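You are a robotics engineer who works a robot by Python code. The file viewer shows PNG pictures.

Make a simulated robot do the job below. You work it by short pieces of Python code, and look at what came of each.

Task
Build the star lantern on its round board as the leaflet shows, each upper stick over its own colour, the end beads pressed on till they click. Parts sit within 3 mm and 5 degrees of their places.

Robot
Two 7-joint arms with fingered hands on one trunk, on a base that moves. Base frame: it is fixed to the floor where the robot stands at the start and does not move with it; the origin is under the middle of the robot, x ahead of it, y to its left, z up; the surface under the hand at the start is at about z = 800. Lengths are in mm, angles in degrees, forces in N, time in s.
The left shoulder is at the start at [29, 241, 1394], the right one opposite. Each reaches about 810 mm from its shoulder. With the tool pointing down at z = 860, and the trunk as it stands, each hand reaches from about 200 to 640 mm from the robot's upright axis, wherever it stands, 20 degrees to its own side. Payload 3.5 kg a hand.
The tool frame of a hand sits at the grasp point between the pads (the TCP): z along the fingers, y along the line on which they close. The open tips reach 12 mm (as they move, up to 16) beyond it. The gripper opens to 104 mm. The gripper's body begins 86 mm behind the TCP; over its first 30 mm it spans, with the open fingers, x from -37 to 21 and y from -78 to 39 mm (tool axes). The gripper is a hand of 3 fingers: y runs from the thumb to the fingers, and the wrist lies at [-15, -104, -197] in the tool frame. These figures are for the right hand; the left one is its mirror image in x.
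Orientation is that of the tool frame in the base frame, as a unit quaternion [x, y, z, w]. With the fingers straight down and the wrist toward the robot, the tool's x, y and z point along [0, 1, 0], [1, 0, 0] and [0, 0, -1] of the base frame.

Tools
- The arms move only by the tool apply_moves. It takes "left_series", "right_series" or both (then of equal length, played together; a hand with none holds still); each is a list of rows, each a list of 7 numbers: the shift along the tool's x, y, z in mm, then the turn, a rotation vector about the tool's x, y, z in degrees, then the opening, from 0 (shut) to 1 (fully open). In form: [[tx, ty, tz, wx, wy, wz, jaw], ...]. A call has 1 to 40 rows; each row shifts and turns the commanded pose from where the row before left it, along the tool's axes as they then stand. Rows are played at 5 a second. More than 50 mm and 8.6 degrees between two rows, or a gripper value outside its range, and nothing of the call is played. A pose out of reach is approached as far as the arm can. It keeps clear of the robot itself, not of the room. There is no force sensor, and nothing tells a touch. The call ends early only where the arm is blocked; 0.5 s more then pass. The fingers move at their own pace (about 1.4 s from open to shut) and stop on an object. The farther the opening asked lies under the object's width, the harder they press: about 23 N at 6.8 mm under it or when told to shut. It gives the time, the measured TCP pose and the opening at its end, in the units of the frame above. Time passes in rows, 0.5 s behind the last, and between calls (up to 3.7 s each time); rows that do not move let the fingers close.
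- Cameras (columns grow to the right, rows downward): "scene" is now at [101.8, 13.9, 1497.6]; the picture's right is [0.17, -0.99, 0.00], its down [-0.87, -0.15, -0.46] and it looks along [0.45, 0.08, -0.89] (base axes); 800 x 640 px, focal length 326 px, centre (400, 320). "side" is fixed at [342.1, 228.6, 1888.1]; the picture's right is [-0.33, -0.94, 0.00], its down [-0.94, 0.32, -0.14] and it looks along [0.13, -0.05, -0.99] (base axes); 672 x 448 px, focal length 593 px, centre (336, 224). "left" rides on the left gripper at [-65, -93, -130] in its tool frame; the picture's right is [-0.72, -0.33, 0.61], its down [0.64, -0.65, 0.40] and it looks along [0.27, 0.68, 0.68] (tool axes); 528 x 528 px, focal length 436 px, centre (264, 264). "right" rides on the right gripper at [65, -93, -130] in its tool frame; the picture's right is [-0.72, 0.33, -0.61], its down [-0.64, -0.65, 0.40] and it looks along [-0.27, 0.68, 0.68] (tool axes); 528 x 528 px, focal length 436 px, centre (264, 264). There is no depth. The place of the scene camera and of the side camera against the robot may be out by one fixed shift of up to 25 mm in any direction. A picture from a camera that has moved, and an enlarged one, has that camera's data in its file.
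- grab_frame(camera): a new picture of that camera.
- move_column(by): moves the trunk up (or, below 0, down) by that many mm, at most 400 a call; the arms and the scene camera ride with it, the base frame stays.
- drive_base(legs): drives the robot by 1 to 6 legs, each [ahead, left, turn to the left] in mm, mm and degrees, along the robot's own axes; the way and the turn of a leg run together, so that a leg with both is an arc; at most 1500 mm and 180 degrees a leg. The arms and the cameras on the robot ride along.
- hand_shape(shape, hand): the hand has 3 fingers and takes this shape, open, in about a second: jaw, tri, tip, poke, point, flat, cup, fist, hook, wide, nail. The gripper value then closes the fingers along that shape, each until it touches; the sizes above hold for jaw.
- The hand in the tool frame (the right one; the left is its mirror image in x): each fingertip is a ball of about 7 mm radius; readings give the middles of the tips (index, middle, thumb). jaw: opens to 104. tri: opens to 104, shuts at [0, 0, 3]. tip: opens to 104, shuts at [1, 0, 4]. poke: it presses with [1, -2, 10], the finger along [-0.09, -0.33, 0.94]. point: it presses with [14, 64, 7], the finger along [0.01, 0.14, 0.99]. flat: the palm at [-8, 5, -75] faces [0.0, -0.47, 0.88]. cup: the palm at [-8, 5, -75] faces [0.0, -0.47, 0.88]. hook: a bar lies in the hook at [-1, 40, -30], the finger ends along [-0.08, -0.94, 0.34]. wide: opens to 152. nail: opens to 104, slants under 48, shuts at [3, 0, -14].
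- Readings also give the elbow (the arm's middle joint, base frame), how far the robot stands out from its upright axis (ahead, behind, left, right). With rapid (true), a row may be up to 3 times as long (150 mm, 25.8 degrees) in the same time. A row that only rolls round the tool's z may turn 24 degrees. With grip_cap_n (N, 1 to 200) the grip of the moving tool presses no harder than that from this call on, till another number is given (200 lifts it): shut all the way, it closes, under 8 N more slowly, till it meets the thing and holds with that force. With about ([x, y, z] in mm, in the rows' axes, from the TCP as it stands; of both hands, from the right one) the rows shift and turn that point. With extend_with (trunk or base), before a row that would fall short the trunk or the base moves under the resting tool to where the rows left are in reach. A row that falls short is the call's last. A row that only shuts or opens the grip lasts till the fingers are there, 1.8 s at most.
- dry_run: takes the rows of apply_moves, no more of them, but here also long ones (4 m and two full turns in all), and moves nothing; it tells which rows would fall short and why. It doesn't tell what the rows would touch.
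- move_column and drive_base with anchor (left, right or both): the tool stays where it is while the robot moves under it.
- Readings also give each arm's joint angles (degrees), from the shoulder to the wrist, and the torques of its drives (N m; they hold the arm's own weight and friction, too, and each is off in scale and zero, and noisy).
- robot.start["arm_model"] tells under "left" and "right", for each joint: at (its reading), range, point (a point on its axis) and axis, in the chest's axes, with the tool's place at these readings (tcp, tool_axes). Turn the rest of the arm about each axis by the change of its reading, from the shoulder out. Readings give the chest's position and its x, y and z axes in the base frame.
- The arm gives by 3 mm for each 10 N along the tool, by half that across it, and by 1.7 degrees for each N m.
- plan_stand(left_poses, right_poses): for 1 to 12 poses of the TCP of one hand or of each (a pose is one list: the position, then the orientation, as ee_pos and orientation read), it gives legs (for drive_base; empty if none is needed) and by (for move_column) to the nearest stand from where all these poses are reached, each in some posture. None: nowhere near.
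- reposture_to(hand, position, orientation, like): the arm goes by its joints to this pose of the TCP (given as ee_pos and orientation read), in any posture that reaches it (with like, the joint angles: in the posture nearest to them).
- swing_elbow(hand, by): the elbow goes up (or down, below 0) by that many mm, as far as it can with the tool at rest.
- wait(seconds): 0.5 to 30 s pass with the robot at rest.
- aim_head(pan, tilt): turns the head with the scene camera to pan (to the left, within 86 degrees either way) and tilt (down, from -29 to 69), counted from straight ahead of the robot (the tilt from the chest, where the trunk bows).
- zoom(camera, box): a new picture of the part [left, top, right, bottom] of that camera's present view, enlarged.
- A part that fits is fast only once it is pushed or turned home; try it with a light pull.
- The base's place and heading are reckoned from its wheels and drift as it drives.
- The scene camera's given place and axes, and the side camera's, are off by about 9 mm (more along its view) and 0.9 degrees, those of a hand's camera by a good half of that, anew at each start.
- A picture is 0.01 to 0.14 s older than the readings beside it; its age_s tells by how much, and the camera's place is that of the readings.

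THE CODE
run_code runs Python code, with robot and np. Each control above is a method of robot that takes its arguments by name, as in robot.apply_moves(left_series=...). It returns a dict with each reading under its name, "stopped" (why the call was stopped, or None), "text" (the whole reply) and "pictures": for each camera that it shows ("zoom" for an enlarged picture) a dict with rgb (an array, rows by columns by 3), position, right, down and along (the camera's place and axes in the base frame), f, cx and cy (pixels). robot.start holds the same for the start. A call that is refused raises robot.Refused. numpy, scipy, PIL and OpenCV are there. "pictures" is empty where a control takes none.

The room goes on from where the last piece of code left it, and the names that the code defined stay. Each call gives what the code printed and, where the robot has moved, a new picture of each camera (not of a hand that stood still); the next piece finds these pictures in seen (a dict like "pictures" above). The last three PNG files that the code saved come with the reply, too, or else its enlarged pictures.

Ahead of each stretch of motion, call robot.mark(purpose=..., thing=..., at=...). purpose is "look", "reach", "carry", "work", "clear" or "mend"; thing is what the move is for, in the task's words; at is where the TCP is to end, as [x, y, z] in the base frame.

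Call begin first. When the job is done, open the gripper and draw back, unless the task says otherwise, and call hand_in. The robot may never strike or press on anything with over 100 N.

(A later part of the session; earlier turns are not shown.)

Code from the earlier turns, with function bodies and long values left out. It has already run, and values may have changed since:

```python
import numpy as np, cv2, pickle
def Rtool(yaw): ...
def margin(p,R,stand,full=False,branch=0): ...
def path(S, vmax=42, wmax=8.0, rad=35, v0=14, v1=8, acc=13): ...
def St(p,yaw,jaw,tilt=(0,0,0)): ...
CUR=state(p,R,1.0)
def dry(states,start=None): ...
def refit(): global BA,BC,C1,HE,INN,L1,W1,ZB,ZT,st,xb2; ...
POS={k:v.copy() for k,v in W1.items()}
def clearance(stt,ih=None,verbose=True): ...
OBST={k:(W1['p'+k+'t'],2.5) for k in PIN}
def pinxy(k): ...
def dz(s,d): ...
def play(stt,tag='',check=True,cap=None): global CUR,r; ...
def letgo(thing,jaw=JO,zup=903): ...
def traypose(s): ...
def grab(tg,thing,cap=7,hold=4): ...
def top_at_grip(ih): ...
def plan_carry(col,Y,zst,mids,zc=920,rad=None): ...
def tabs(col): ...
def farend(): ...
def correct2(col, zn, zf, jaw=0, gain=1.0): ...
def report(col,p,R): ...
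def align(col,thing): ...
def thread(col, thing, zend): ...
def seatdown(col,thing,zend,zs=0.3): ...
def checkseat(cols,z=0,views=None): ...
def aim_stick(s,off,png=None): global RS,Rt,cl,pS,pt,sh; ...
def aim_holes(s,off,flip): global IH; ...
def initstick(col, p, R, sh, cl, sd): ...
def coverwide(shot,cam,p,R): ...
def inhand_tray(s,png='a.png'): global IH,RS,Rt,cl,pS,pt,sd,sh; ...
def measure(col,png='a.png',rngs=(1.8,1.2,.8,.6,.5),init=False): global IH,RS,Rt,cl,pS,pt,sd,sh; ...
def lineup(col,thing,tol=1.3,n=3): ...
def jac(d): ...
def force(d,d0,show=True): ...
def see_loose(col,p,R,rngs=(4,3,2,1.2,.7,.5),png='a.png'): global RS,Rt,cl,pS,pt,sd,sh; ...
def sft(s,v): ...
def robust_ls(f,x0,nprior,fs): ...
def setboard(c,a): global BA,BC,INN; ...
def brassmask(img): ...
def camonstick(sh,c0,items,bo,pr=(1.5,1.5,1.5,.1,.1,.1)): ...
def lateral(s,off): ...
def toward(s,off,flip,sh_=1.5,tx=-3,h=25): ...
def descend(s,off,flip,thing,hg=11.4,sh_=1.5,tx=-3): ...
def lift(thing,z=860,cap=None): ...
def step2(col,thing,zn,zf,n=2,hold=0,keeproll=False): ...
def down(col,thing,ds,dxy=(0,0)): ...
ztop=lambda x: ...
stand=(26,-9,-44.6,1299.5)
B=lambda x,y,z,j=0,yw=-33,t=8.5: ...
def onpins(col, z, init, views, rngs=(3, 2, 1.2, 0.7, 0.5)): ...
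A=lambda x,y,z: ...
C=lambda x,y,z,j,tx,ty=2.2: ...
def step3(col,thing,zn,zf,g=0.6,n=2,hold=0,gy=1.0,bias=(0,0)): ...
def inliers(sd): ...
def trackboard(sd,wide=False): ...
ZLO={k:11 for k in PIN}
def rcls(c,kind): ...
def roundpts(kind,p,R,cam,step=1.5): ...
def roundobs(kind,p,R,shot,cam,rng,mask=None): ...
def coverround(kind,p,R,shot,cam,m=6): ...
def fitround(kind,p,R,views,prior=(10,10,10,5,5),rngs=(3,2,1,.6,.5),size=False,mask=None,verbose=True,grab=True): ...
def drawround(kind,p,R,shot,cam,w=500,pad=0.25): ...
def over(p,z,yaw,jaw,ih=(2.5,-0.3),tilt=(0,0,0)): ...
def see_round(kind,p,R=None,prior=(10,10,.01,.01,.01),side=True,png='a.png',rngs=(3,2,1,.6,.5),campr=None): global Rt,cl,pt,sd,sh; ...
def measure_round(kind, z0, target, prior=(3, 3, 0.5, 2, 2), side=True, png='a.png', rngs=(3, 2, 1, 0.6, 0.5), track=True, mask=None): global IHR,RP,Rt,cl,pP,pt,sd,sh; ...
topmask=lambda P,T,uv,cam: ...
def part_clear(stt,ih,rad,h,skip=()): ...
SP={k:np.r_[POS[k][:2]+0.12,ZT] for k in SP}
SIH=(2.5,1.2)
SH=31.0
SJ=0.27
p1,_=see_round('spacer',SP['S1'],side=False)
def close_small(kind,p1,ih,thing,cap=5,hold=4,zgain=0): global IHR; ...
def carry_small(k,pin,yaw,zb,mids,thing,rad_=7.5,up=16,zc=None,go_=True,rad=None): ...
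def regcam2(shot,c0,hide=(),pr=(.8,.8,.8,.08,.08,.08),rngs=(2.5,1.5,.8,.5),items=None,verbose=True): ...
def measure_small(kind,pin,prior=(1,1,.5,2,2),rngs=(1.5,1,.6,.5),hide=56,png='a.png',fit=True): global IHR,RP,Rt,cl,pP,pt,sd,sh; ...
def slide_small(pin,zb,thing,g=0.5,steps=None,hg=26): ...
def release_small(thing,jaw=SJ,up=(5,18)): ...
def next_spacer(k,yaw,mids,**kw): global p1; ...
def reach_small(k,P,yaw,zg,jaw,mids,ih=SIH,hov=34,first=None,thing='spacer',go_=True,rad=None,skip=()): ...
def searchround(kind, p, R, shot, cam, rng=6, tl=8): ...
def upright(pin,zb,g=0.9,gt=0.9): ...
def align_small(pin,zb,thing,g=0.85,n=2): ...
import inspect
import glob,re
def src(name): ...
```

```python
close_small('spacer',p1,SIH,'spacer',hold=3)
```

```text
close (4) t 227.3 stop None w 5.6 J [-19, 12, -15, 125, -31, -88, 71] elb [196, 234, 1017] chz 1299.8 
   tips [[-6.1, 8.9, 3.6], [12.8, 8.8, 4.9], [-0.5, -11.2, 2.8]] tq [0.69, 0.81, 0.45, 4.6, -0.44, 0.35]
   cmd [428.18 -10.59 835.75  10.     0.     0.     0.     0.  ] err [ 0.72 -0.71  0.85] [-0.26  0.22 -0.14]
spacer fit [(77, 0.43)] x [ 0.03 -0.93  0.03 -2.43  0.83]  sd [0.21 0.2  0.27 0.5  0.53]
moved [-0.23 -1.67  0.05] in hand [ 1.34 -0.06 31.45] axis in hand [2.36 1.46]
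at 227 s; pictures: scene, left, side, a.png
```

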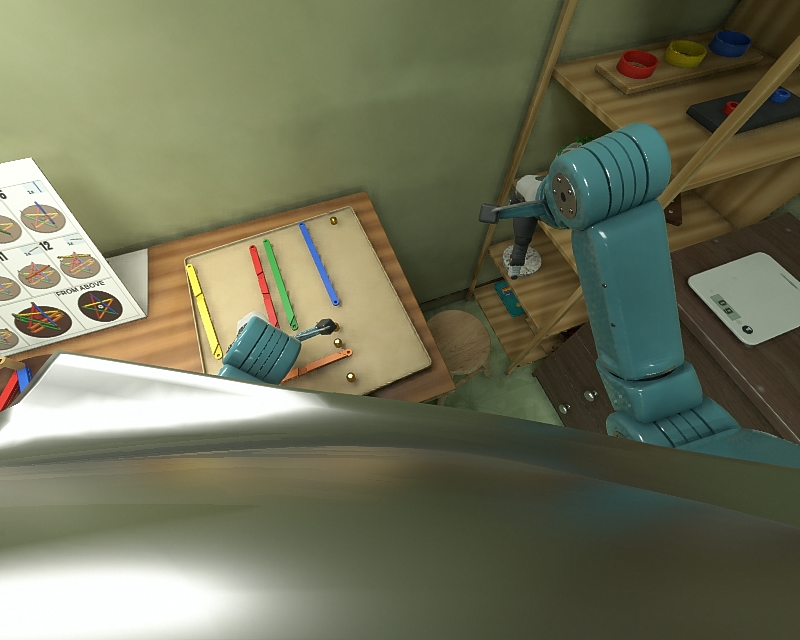

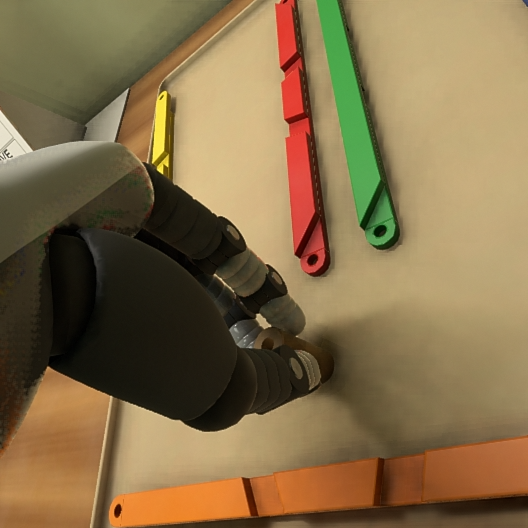

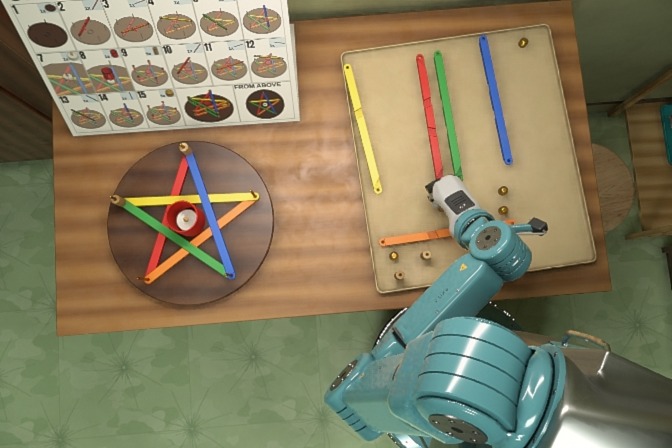

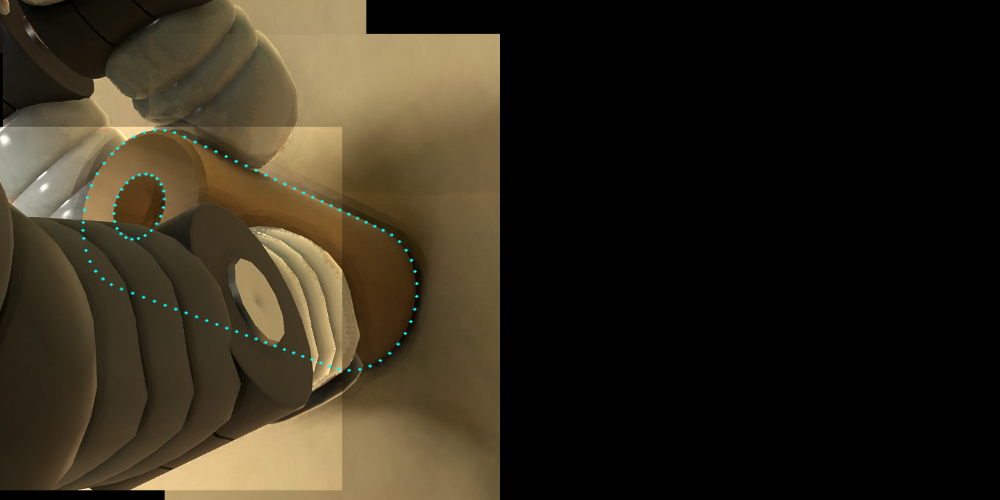

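```python
carry_small('S3','R',30,70,[(500,130,930,20)],'spacer',up=26,zc=938)
measure_small('spacer','R')
```

```text
part clear {'R': 4}
clear {'R': 22}
13 every row is in reach
carryS3 (13) t 230.2 stop None w 4.5 J [-41, 24, 48, 123, 16, -75, 56] elb [197, 358, 1094] chz 1299.2 
   tips [[-5.6, 8.9, 4.2], [10.4, 9.8, 5.1], [-0.5, -12.8, 2.2]] tq [-2.03, 4.09, 4.41, 3.48, -0.55, 0.67]
   cmd [559.73 300.78 916.3   30.     0.     0.     0.     0.  ] err [-1.83  1.02 -2.  ] [-0.06 -0.1   0.16]
board still 64 51 [-0.53 -0.86]
reg2 [-0.69  0.09  0.93 -0.01 -0.05 -0.1 ] [(80, 0.21), (85, 0.44), (207, 0.49), (66, 0.26), (35, 0.32), (81, 0.48)] sd [0.3  0.21 0.17]
spacer fit [(68, 0.21)] x [-0.41 -0.5  -0.32  0.39 -0.21]  sd [0.15 0.27 0.39 0.23 0.25]
in hand [ 1.22 -0.58 31.78] tool-cmd [-1.15  1.83 -2.4 ] | bottom err [-1.45  1.41] z 67.27 axis [-0.14  2.43]
at 230 s; pictures: scene, left, side, a.png
```

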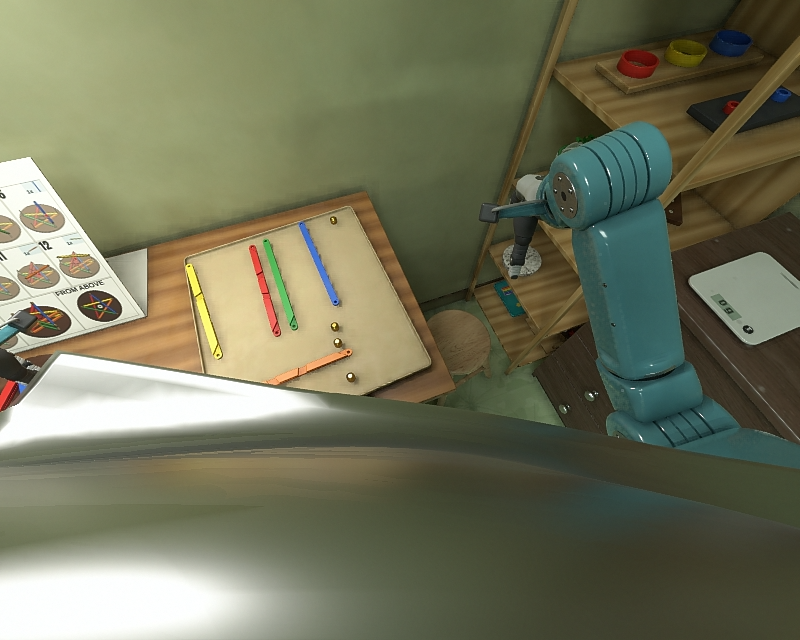

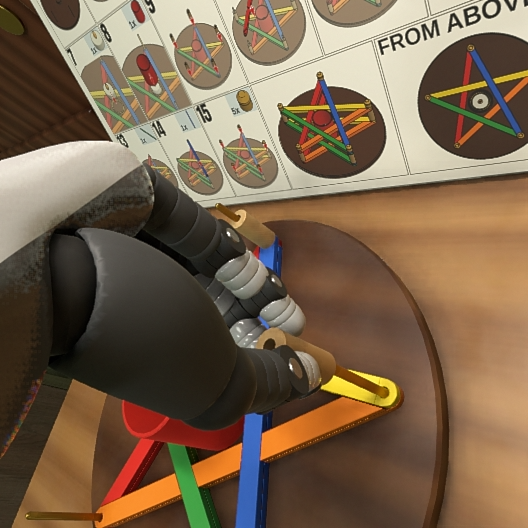

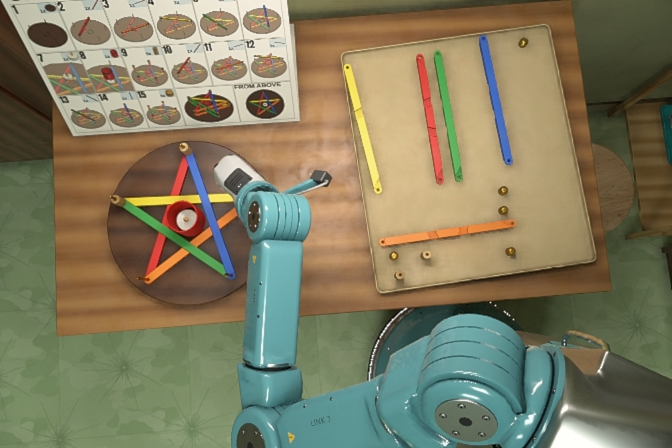

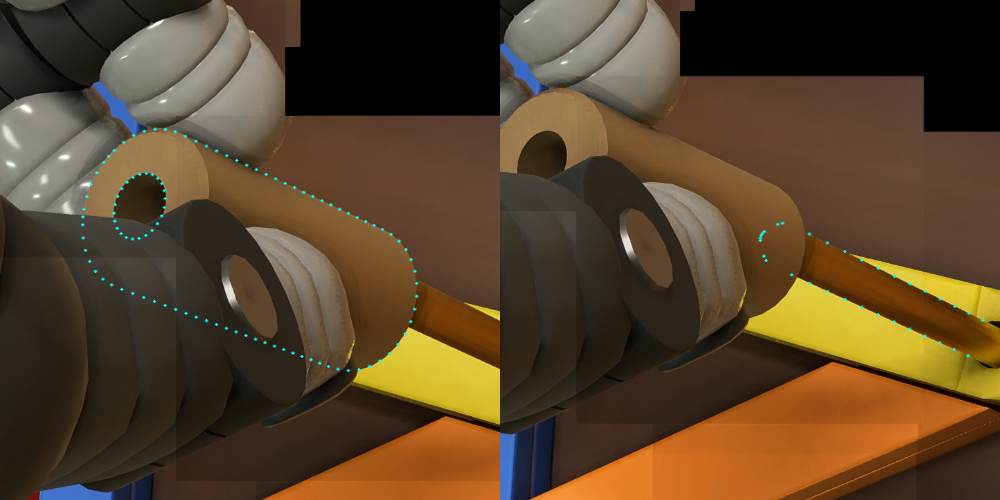

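```python
align_small('R',67,'spacer',g=0.65,n=2)
measure_small('spacer','R')
```

```text
align (2) t 231.1 stop None w 4.5 J [-40, 24, 46, 123, 13, -77, 56] elb [200, 359, 1096] chz 1299.2 
   tips [[-5.6, 8.9, 4.2], [10.4, 9.8, 5.1], [-0.5, -12.8, 2.2]] tq [-2.55, 4.83, 4.68, 3.22, -0.38, 0.69]
   cmd [560.74 298.65 915.98  29.98  -0.98   1.95  -0.02   0.  ] err [-0.94  1.65 -1.58] [ 0.01 -0.2  -0.  ]
board still 65 50 [-0.55 -0.87]
reg2 [ 0.24  0.29 -0.16 -0.07 -0.02 -0.08] [(80, 0.19), (83, 0.47), (208, 0.53), (68, 0.41), (33, 0.34), (81, 0.49)] sd [0.3  0.2  0.17]
spacer fit [(74, 0.25)] x [ 0.01  0.02 -0.04 -0.06 -0.  ]  sd [0.15 0.29 0.4  0.23 0.25]
in hand [ 1.21 -0.56 31.81] tool-cmd [-0.73  0.92 -1.97] | bottom err [-0.08 -0.51] z 67.38 axis [-0.02  0.47]
at 231 s; pictures: scene, side, a.png
```

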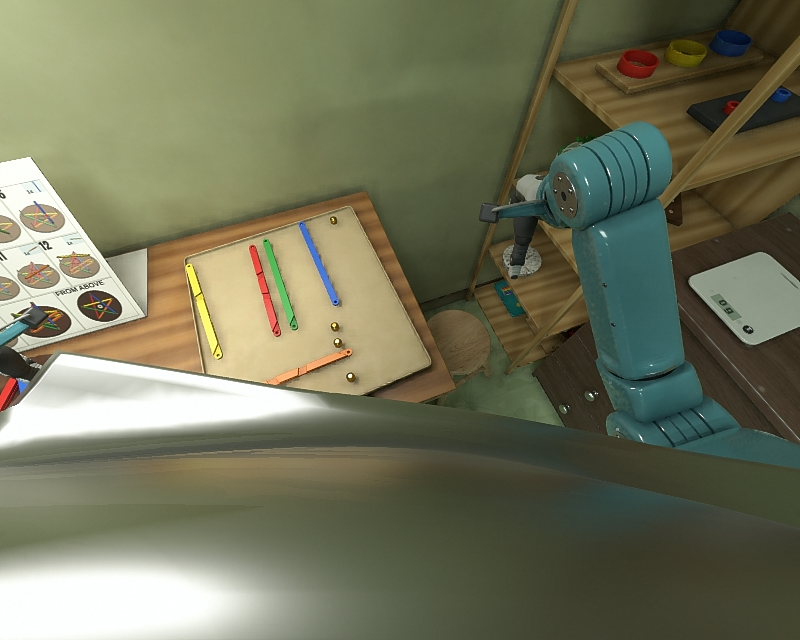

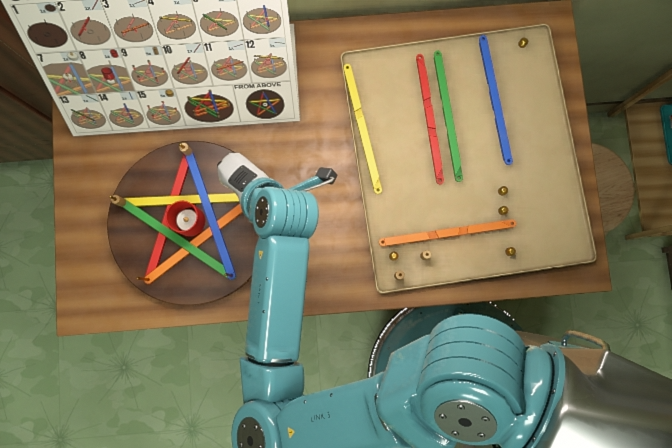

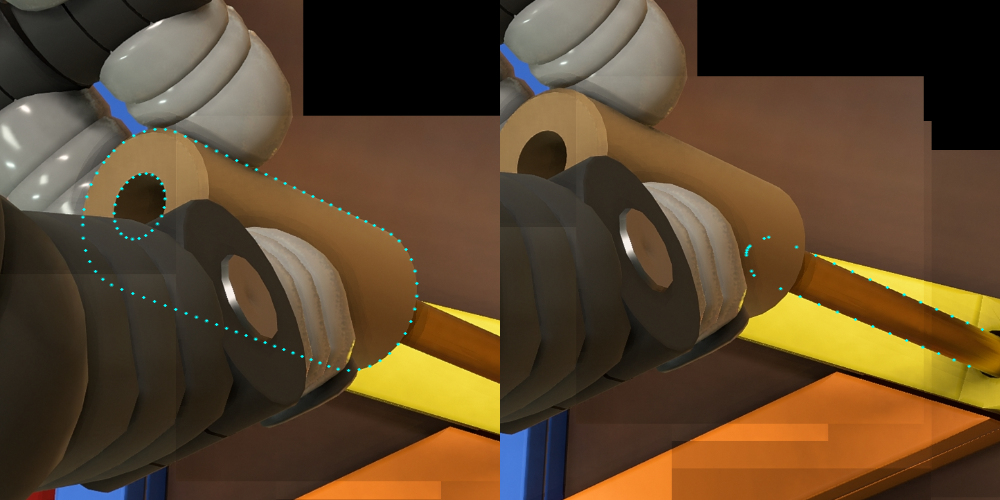

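```python
slide_small('R',52,'spacer',g=1.0,hg=6,steps=(1.5,4,7.5,12))
measure_small('spacer','R',hide=40)
```

```text
slide (5) t 232.5 stop None w 5.0 J [-39, 24, 44, 121, 11, -75, 56] elb [199, 350, 1087] chz 1299.2 
   tips [[-5.6, 8.9, 4.2], [10.7, 8.2, 3.9], [-0.7, -12.1, 3.4]] tq [-1.79, 4.77, 4.24, 3.34, -0.58, 0.67]
   cmd [560.82 299.11 900.6   29.98  -0.98   1.95  -0.02   0.  ] err [-2.12 -0.21 -1.4 ] [ 0.01 -0.2  -0.  ]
force on hand [-0.61 -0.16  0.18] sd [0.91 0.49 1.22] res [ 0.65 -0.21 -0.55  0.15 -0.14 -0.1   0.05]
board still 61 51 [-0.55 -0.9 ]
reg2 [-0.47 -0.43  0.83 -0.01 -0.03 -0.03] [(72, 0.17), (80, 0.49), (186, 0.51), (60, 0.4), (34, 0.43), (71, 0.48)] sd [0.29 0.21 0.17]
spacer fit [(76, 0.26)] x [0.02 0.63 0.1  2.49 0.19]  sd [0.14 0.29 0.38 0.22 0.25]
in hand [ 2.51 -0.15 31.75] tool-cmd [-0.77  0.11 -2.02] | bottom err [-0.33  0.46] z 52.06 axis [ 1.01 -1.78]
at 232 s; pictures: scene, left, side, a.png
```

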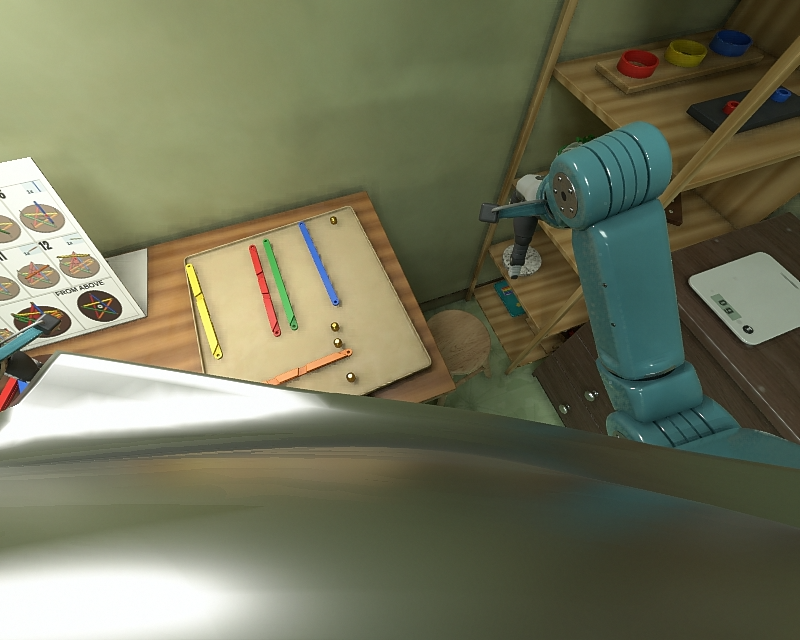

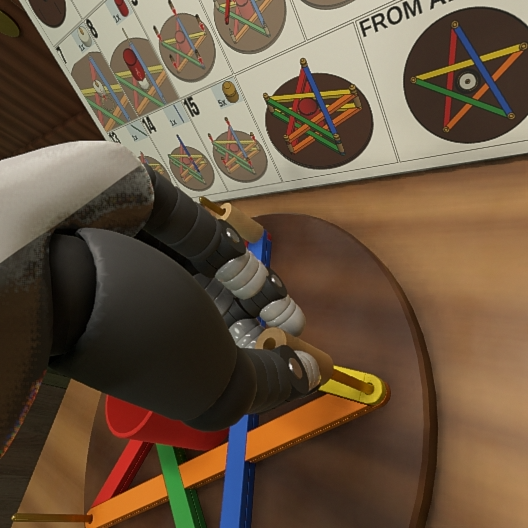

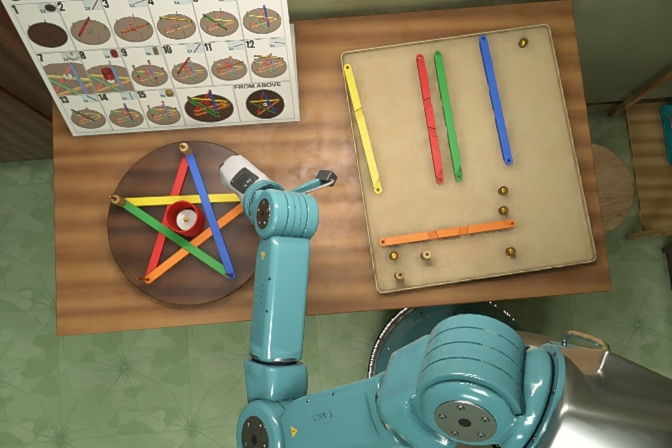

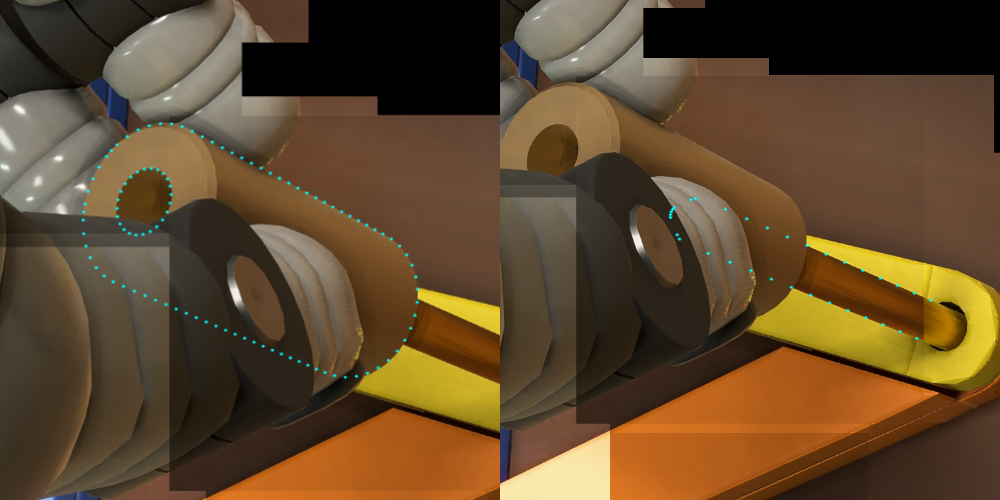

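```python
slide_small('R',10.5,'spacer',g=1.0,hg=30)
measure_small('spacer','R',hide=0)
```

```text
slide (8) t 234.3 stop None w 5.8 J [-37, 21, 40, 114, 7, -68, 57] elb [194, 336, 1077] chz 1299.2 
   tips [[-5.6, 8.9, 4.2], [11.1, 9.2, 4.5], [-0.7, -12.1, 3.4]] tq [-1.79, 4.18, 4.26, 3.64, -0.5, 0.63]
   cmd [560.63 299.59 859.04  29.98  -0.98   1.95  -0.02   0.  ] err [-1.23 -0.99 -2.04] [ 0.11 -0.26  0.  ]
force on hand [ 1.15  0.47 -1.01] sd [0.95 0.5  1.29] res [ 0.09 -0.46  0.12  0.04 -0.01  0.05 -0.03]
board still 63 50 [-0.54 -0.87]
reg2 [-1.4   0.33  0.07 -0.03 -0.03 -0.09] [(30, 0.39), (69, 0.47), (151, 0.51), (33, 0.36), (35, 0.43), (47, 0.5)] sd [0.26 0.28 0.21]
spacer fit [(71, 0.8)] x [ 0.34 -0.21  0.07 -1.99  0.85]  sd [0.15 0.3  0.4  0.27 0.27]
in hand [ 1.61 -0.32 31.66] tool-cmd [-1.03  0.15 -1.52] | bottom err [-0.49  0.08] z 11.06 axis [1.14 0.42]
at 234 s; pictures: scene, left, side, a.png
```

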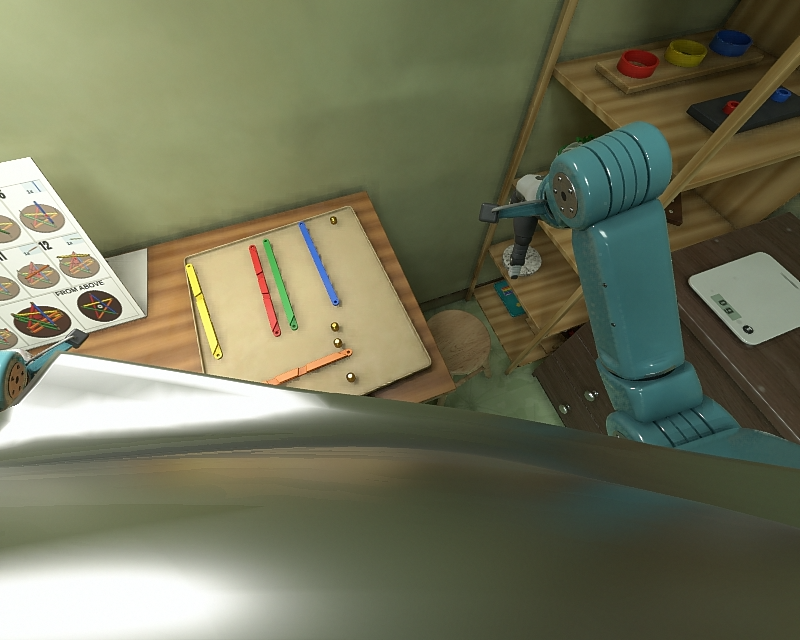

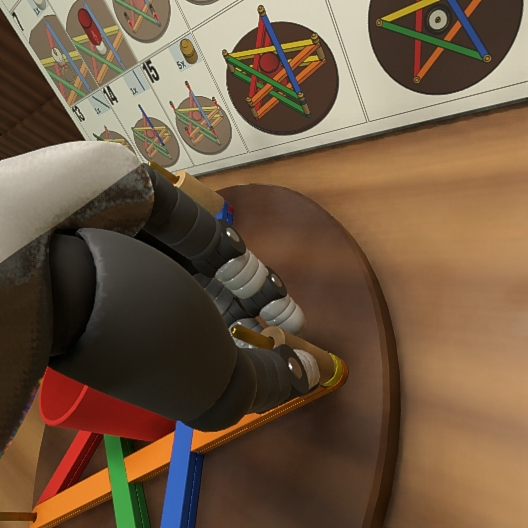

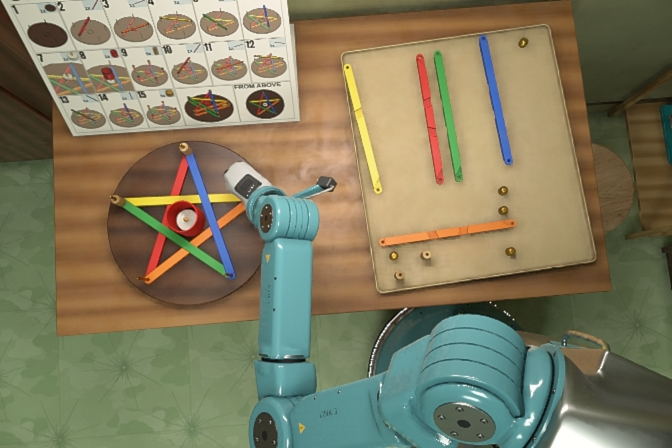

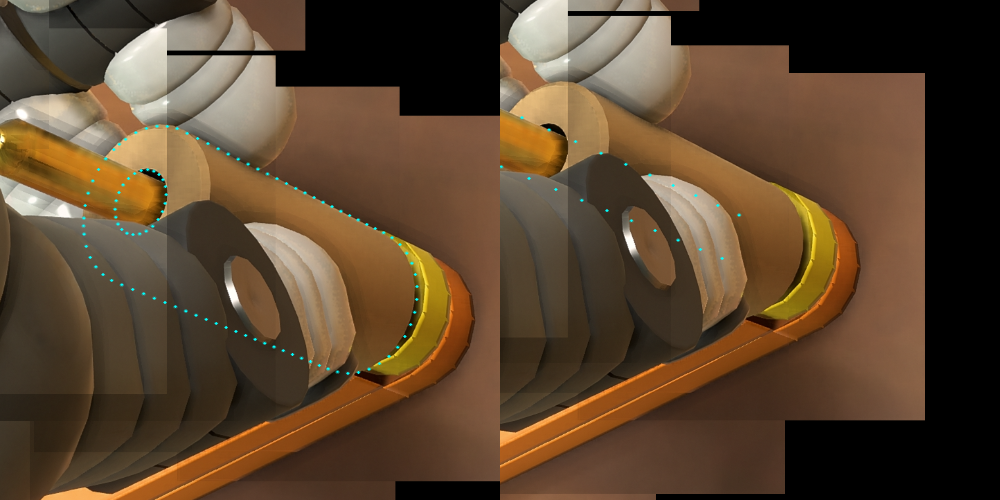

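```python
for k in ['S4','S5']:
    print(k,[(yw,round(margin(np.r_[SP[k][:2],836],Rtool(yw),stand)),round(margin(np.r_[SP[k][:2],880],Rtool(yw),stand))) for yw in range(-120,151,15)])
for k in ['BL','BR']:
    print(k,[(yw,round(margin(np.r_[pinxy(k),860],Rtool(yw),stand)),round(margin(np.r_[pinxy(k),935],Rtool(yw),stand))) for yw in range(0,151,15)])
print(POS)
```

```text
S4 [(-120, 23, 15), (-105, 20, 12), (-90, 17, 8), (-75, 14, 5), (-60, 11, 2), (-45, 9, 0), (-30, 8, -1), (-15, 8, -1), (0, 9, 0), (15, 9, 2), (30, 11, 5), (45, 13, 9), (60, 18, 12), (75, 22, 16), (90, 26, 19), (105, 29, 22), (120, 32, 24), (135, 33, 26), (150, 34, 26)]
S5 [(-120, 22, 14), (-105, 19, 11), (-90, 17, 8), (-75, 14, 5), (-60, 12, 3), (-45, 10, 0), (-30, 8, -1), (-15, 7, -2), (0, 7, -3), (15, 8, -2), (30, 8, 0), (45, 11, 2), (60, 13, 5), (75, 16, 7), (90, 18, 10), (105, 21, 13), (120, 23, 15), (135, 25, 17), (150, 26, 19)]
BL [(0, 41, 39), (15, 40, 42), (30, 38, 43), (45, 37, 42), (60, 37, 40), (75, 38, 37), (90, 40, 40), (105, 43, 40), (120, 41, 40), (135, 37, 38), (150, 33, 34)]
BR [(0, 20, 22), (15, 24, 17), (30, 22, 13), (45, 22, 11), (60, 22, 11), (75, 24, 12), (90, 24, 15), (105, 26, 20), (120, 28, 25), (135, 32, 31), (150, 35, 37)]
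{'Y1f': array([734.13,  61.98, 813.95]), 'Y1n': array([497.82,  87.9 , 808.93]), 'R2f': array([708.88, -70.46, 808.93]), 'R2n': array([475.88, -23.1 , 808.93]), 'G1f': array([ 701.61, -106.21,  813.95]), 'G1n': array([468.6 , -58.91, 808.93]), 'B2f': array([ 700.69, -197.51,  813.95]), 'B2n': array([ 466.82, -154.69,  813.95]), 'O2f': array([405.2 , 113.93, 813.95]), 'O2n': array([ 357.79, -119.06,  808.93]), 'S1': array([448.58,  89.01, 838.96]), 'S2': array([438.61,  40.02, 838.96]), 'S3': array([428.66,  -8.97, 838.96]), 'S4': array([356.98,  51.41, 838.96]), 'S5': array([339.58, 108.14, 838.96]), 'D1': array([375.27, 104.03, 819.11]), 'D2': array([ 419.03, -125.02,  819.11]), 'D3': array([ 385.31, -111.81,  819.11]), 'D4': array([311.62, -96.11, 819.11]), 'D5': array([ 669.11, -266.88,  819.11]), 'pTb': array([679.18, 396.25, 814.86]), 'pTt': array([679.18, 396.25, 880.68]), 'pLb': array([629.42, 534.51, 814.86]), 'pLt': array([629.42, 534.51, 880.68]), 'pBLb': array([482.54, 529.91, 814.86]), 'pBLt': array([482.54, 529.91, 880.68]), 'pBRb': array([441.53, 388.81, 814.86]), 'pBRt': array([441.53, 388.81, 880.68]), 'pRb': array([563.06, 306.2 , 814.86]), 'pRt': array([563.06, 306.2 , 880.68])}
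at 234 s; pictures: none, as the robot has not moved
```

```python
release_small('spacer'); ZLO['R']=46
next_spacer('S4',90,[(480,130,905,60)])
```

```text
let go (3) t 236.4 stop None w 27.6 J [-38, 22, 42, 118, 9, -71, 57] elb [195, 345, 1081] chz 1299.4 
   tips [[-5.9, 21.2, 4.8], [11.0, 21.3, 4.1], [0.3, -21.8, 3.2]] tq [-2.53, 4.84, 4.47, 3.86, -0.4, 0.44]
   cmd [560.63 299.59 877.04  29.98  -0.98   1.95  -0.02   0.27] err [-1.33 -1.19 -1.04] [ 0.01 -0.2  -0.  ]
{'S5': 21} 13 left hand would fall short: row 8, 9, 10, 11 (row 8: the arm would meet the robot's body; short by 19.0 mm and 4.0 degrees; another posture of the arm reaches the last pose; with extend_with the robot looks for a place from which the rows are in reach)
Traceback (most recent call last):
  File "code179", line 2, in <module>
    next_spacer('S4',90,[(480,130,905,60)])
    ~~~~~~~~~~~^^^^^^^^^^^^^^^^^^^^^^^^^^^^
  File "code162", line 5, in next_spacer
    reach_small(k,SP[k],yaw,ZT+SH+0.8,SJ,mids,first=St([*CUR[:2],915],CUR[3],SJ),**kw)
    ~~~~~~~~~~~^^^^^^^^^^^^^^^^^^^^^^^^^^^^^^^^^^^^^^^^^^^^^^^^^^^^^^^^^^^^^^^^^^^^^^^
  File "code163", line 7, in reach_small
    assert 'every row' in tx and min(list(b.values())+[9])>4
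           ^^^^^^^^^^^^^^^^^^^^^^^^^^^^^^^^^^^^^^^^^^^^^^^^^
AssertionError
at 236 s; pictures: scene, left, side
```

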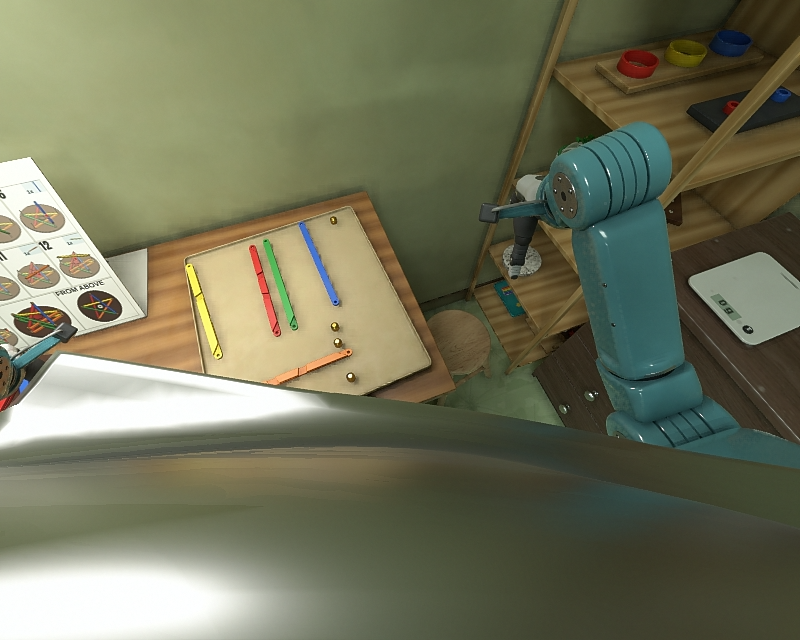

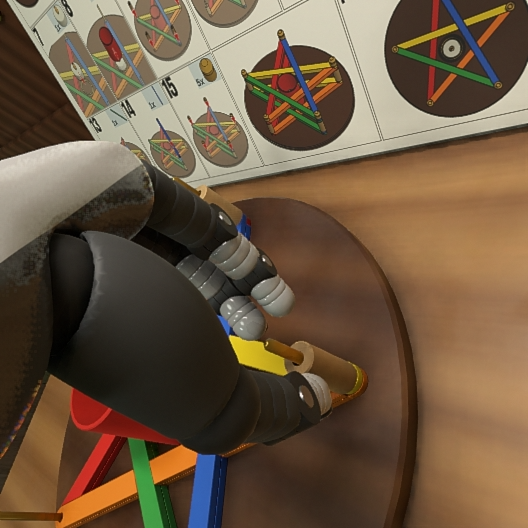

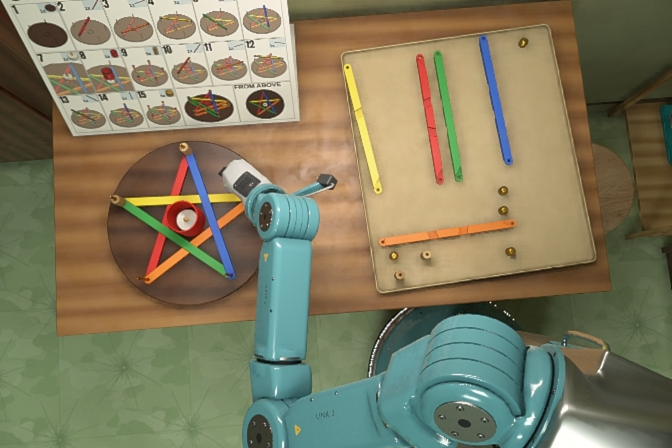

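```python
first=St([*CUR[:2],915],CUR[3],SJ)
for k in ['S4','S5']:
  for yw in [-120,-90,-60,-30,0,30,45,60,75,90,105,120]:
    for mid in [(500,130,900,(30+2*yw)/3)]:
        print(k,yw,end=' ')
        try: reach_small(k,SP[k],yw,ZT+SH+0.8,SJ,[mid],first=first,go_=False)
        except Exception as e: print(e)
```

```text
S4 -120 {'S5': 26, 'D1': 29} 23 every row is in reach
S4 -90 {'S5': 18} 20 every row is in reach
S4 -60 {'S5': 19} 16 every row is in reach
S4 -30 {'S5': 29} 13 every row is in reach
S4 0 {} 13 every row is in reach
S4 30 {} 13 every row is in reach
S4 45 {} 13 every row is in reach
S4 60 {} 13 every row is in reach
S4 75 {'S5': 25, 'D1': 30} 13 left hand would fall short: row 9, 10 (row 9: the arm would meet the robot's body; short by 36.0 mm and 3.0 degrees; another posture of the arm reaches the last pose; with extend_with the robot looks for a place from which the rows are in reach)
S4 90 {'S5': 21} 13 left hand would fall short: row 8, 9, 10, 11 (row 8: the arm would meet the robot's body; short by 31.0 mm and 5.0 degrees; another posture of the arm reaches the last pose; with extend_with the robot looks for a place from which the rows are in reach)
S4 105 {'S5': 18} 15 left hand would fall short: row 10, 11, 12, 13 (row 10: joint 2, 3 at its end (1 is at the shoulder); short by 35.0 mm and 6.0 degrees; another posture of the arm reaches the last pose; with extend_with the robot looks for a place from which the rows are in reach)
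S4 120 {'S5': 18} 16 left hand would fall short: row 10, 11, 12, 13, 14 (row 10: joint 6, 7 at its end (1 is at the shoulder); short by 29.0 mm and 7.0 degrees; another posture of the arm reaches the last pose; with extend_with the robot looks for a place from which the rows are in reach)
S5 -120 {'D1': 23} 23 every row is in reach
S5 -90 {'S4': 21, 'D1': 23} 20 every row is in reach
S5 -60 {'S4': 18, 'D1': 23} 16 every row is in reach
S5 -30 {'S4': 25, 'D1': 23} 13 every row is in reach
S5 0 {'D1': 22} 13 left hand would fall short: row 10 (row 10: joint 4 at its end (1 is at the shoulder); short by 38.0 mm and 2.0 degrees; another posture of the arm reaches the last pose; with extend_with the robot looks for a place from which the rows are in reach)
S5 30 {'D1': 21} 13 every row is in reach
S5 45 {'D1': 20} 13 every row is in reach
S5 60 {'S4': 26, 'D1': 19} 13 every row is in reach
S5 75 {'S4': 21, 'D1': 19} 13 left hand would fall short: row 10 (row 10: the arm would meet the robot's body; short by 37.0 mm and 3.0 degrees; another posture of the arm reaches the last pose; with extend_with the robot looks for a place from which the rows are in reach)
S5 90 {'S4': 18, 'D1': 19} 13 left hand would fall short: row 8, 9, 10 (row 8: the arm would meet the robot's body; short by 24.0 mm and 4.0 degrees; another posture of the arm reaches the last pose; with extend_with the robot looks for a place from which the rows are in reach)
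S5 105 {'S4': 17, 'D1': 19} 15 left hand would fall short: row 10, 11, 12, 13 (row 10: joint 2, 3 at its end (1 is at the shoulder); short by 24.0 mm and 4.0 degrees; another posture of the arm reaches the last pose; with extend_with the robot looks for a place from which the rows are in reach)
S5 120 {'S4': 19, 'D1': 19} 16 left hand would fall short: row 9, 10, 11, 12, 13, 14 (row 9: the arm would meet the robot's body; short by 9.0 mm and 3.0 degrees; another posture of the arm reaches the last pose; with extend_with the robot looks for a place from which the rows are in reach)
at 236 s; pictures: scene, side
```

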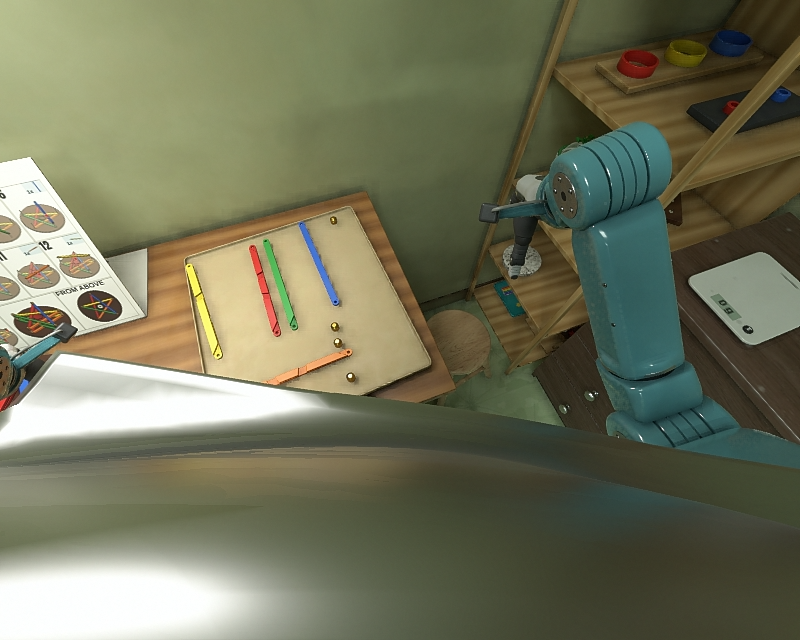

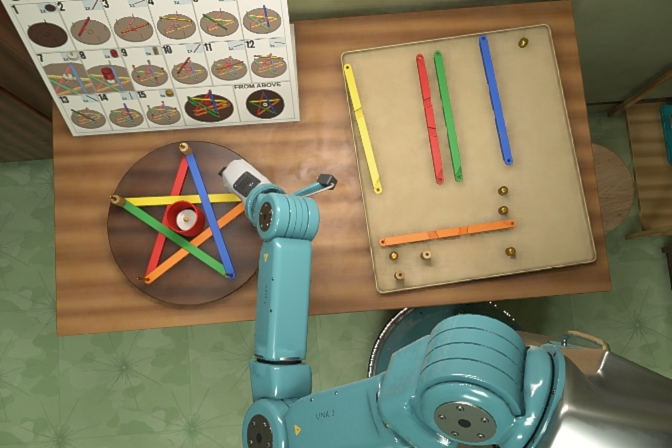

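```python
def test_round(k,P,yw,mid,pin,yw2,mids2,zg=ZT+SH+0.8,up=26,zc=938,zt=916,jaw=SJ):
    s1=reach_small(k,P,yw,zg,jaw,mid,first=St([*CUR[:2],915],CUR[3],jaw),go_=False)
    a=s1[-1].copy(); a[7]=0; tg=St([*pinxy(pin),zt],yw2,0)
    s2=path([a,dz(a,up)]+[St([x,y,z or zc],w,0) for x,y,z,w in mids2]+[St([*tg[:2],zc],yw2,0),tg],rad=[12]+[80]*len(mids2)+[10],v0=6,v1=4,acc=12)
    print('   back',len(s2),dry(list(s1)+list(s2)).strip())
test_round('S4',SP['S4'],45,[(490,140,900,40)],'BL',45,[(470,120,905,45),(500,300,938,45)])
test_round('S5',SP['S5'],45,[(490,160,900,40)],'BR',45,[(470,120,905,45),(490,300,938,45)])
test_round('S5',SP['S5'],45,[(490,160,900,40)],'BR',45,[(490,190,905,45)])
```

```text
{} 13 every row is in reach
   back 18 every row is in reach
{'D1': 20} 12 every row is in reach
   back 15 every row is in reach
{'D1': 20} 12 every row is in reach
   back 14 every row is in reach
at 236 s; pictures: scene, side
```

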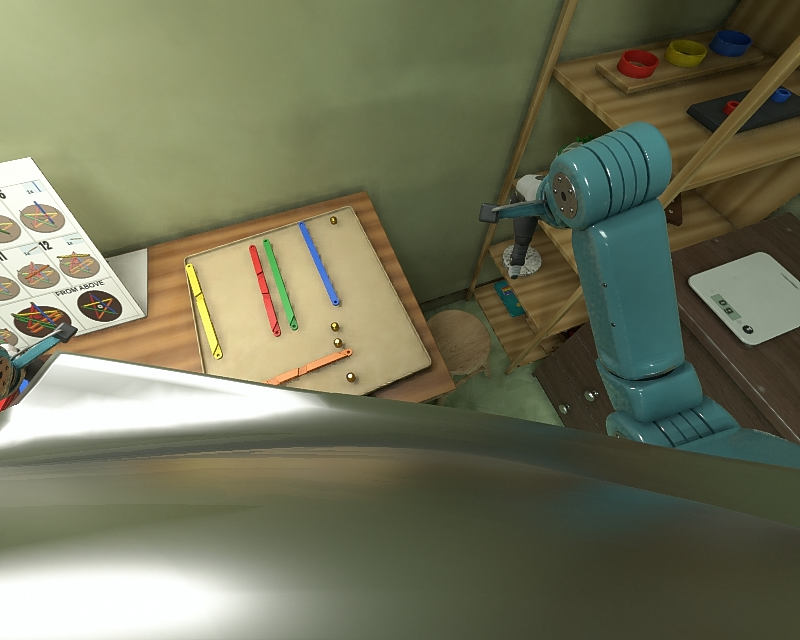

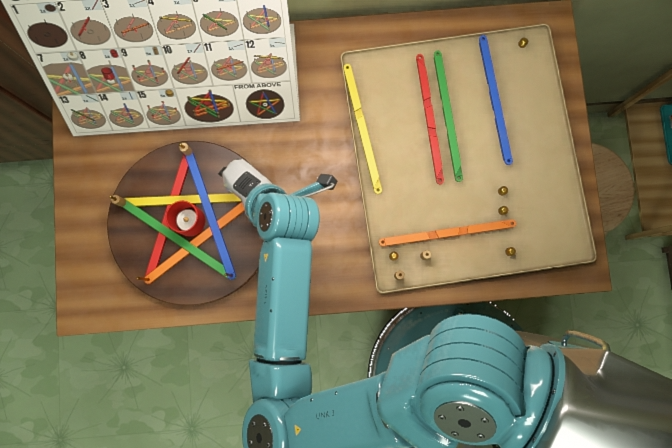

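```python
next_spacer('S4',45,[(490,140,900,40)])
```

```text
{} 13 every row is in reach
toS4 (13) t 239.3 stop None w 27.6 J [-28, 2, -16, 128, -44, -104, 97] elb [130, 230, 1029] chz 1299.9 
   tips [[-5.9, 21.2, 4.8], [11.0, 21.3, 4.1], [0.3, -21.8, 3.2]] tq [-0.66, 0.26, -0.29, 4.69, -0.53, 0.09]
   cmd [358.02  48.91 835.75  45.     0.     0.     0.     0.27] err [-2.22  0.19 -0.25] [ 0.12 -0.3   0.03]
spacer fit [(101, 0.46)] x [ 0.2   0.35  0.   -0.   -0.  ]  sd [0.03 0.05 0.01 0.01 0.01]
[0.2  0.35 0.  ] [ 1.32  2.77 31.37] [-1.83  0.23 -0.42]
at 239 s; pictures: scene, left, side, a.png
```

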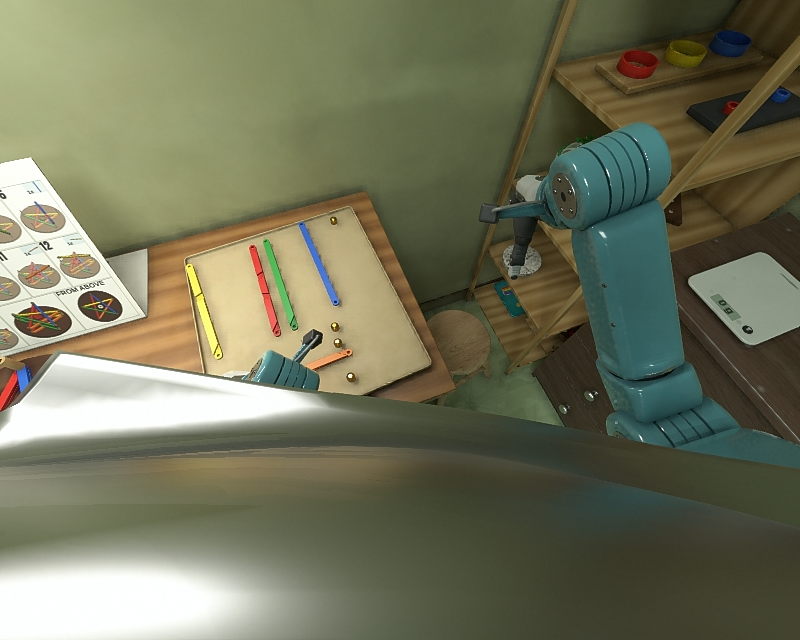

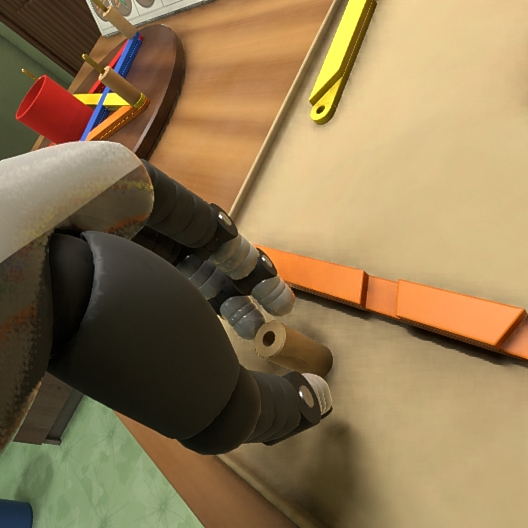

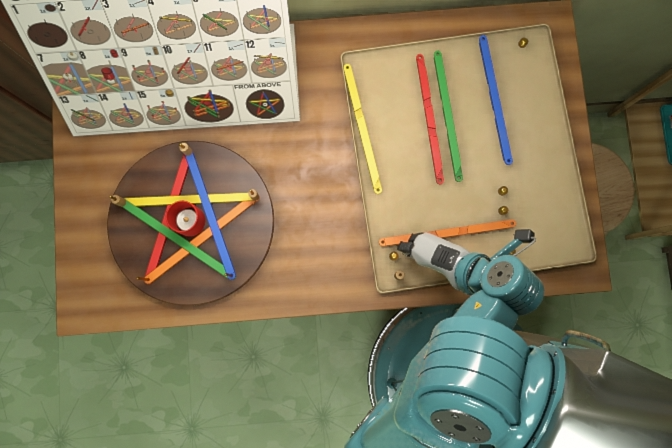

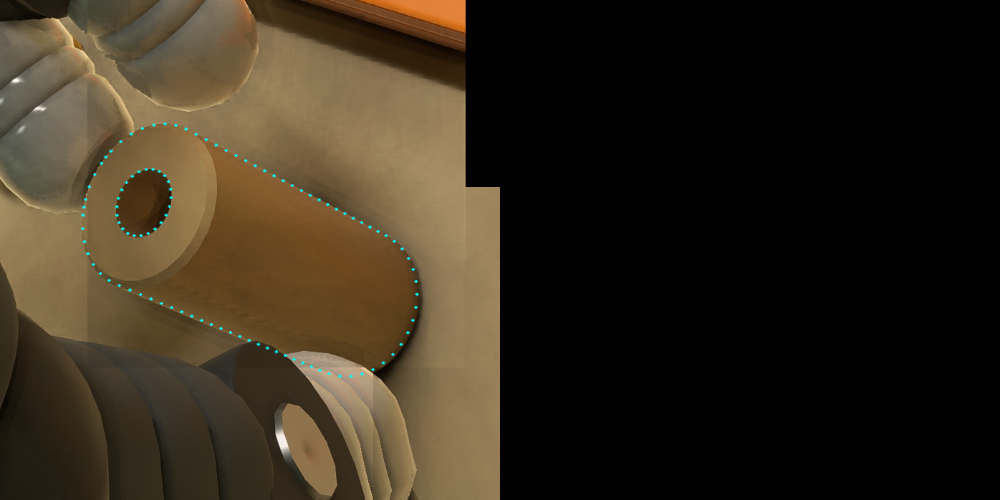

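```python
close_small('spacer',p1,(2.2,0.9),'spacer',hold=3)
```

```text
close (4) t 241.2 stop None w 4.7 J [-27, 2, -16, 128, -43, -104, 97] elb [128, 229, 1027] chz 1299.9 
   tips [[-5.6, 7.6, 4.2], [11.1, 11.2, 4.1], [0.3, -11.0, 2.7]] tq [-0.77, -0.15, -0.46, 4.35, -0.6, -0.03]
   cmd [359.97  49.61 835.75  45.     0.     0.     0.     0.  ] err [-0.57  0.29 -0.75] [ 0.23 -0.34  0.03]
spacer fit [(79, 0.61)] x [ 0.02  1.02  0.05 -4.46 -1.47]  sd [0.06 0.22 0.28 0.32 0.16]
moved [ 0.46 -0.34  0.11] in hand [ 2.37  0.07 30.79] axis in hand [3.92 1.94]
at 241 s; pictures: scene, left, side, a.png
```

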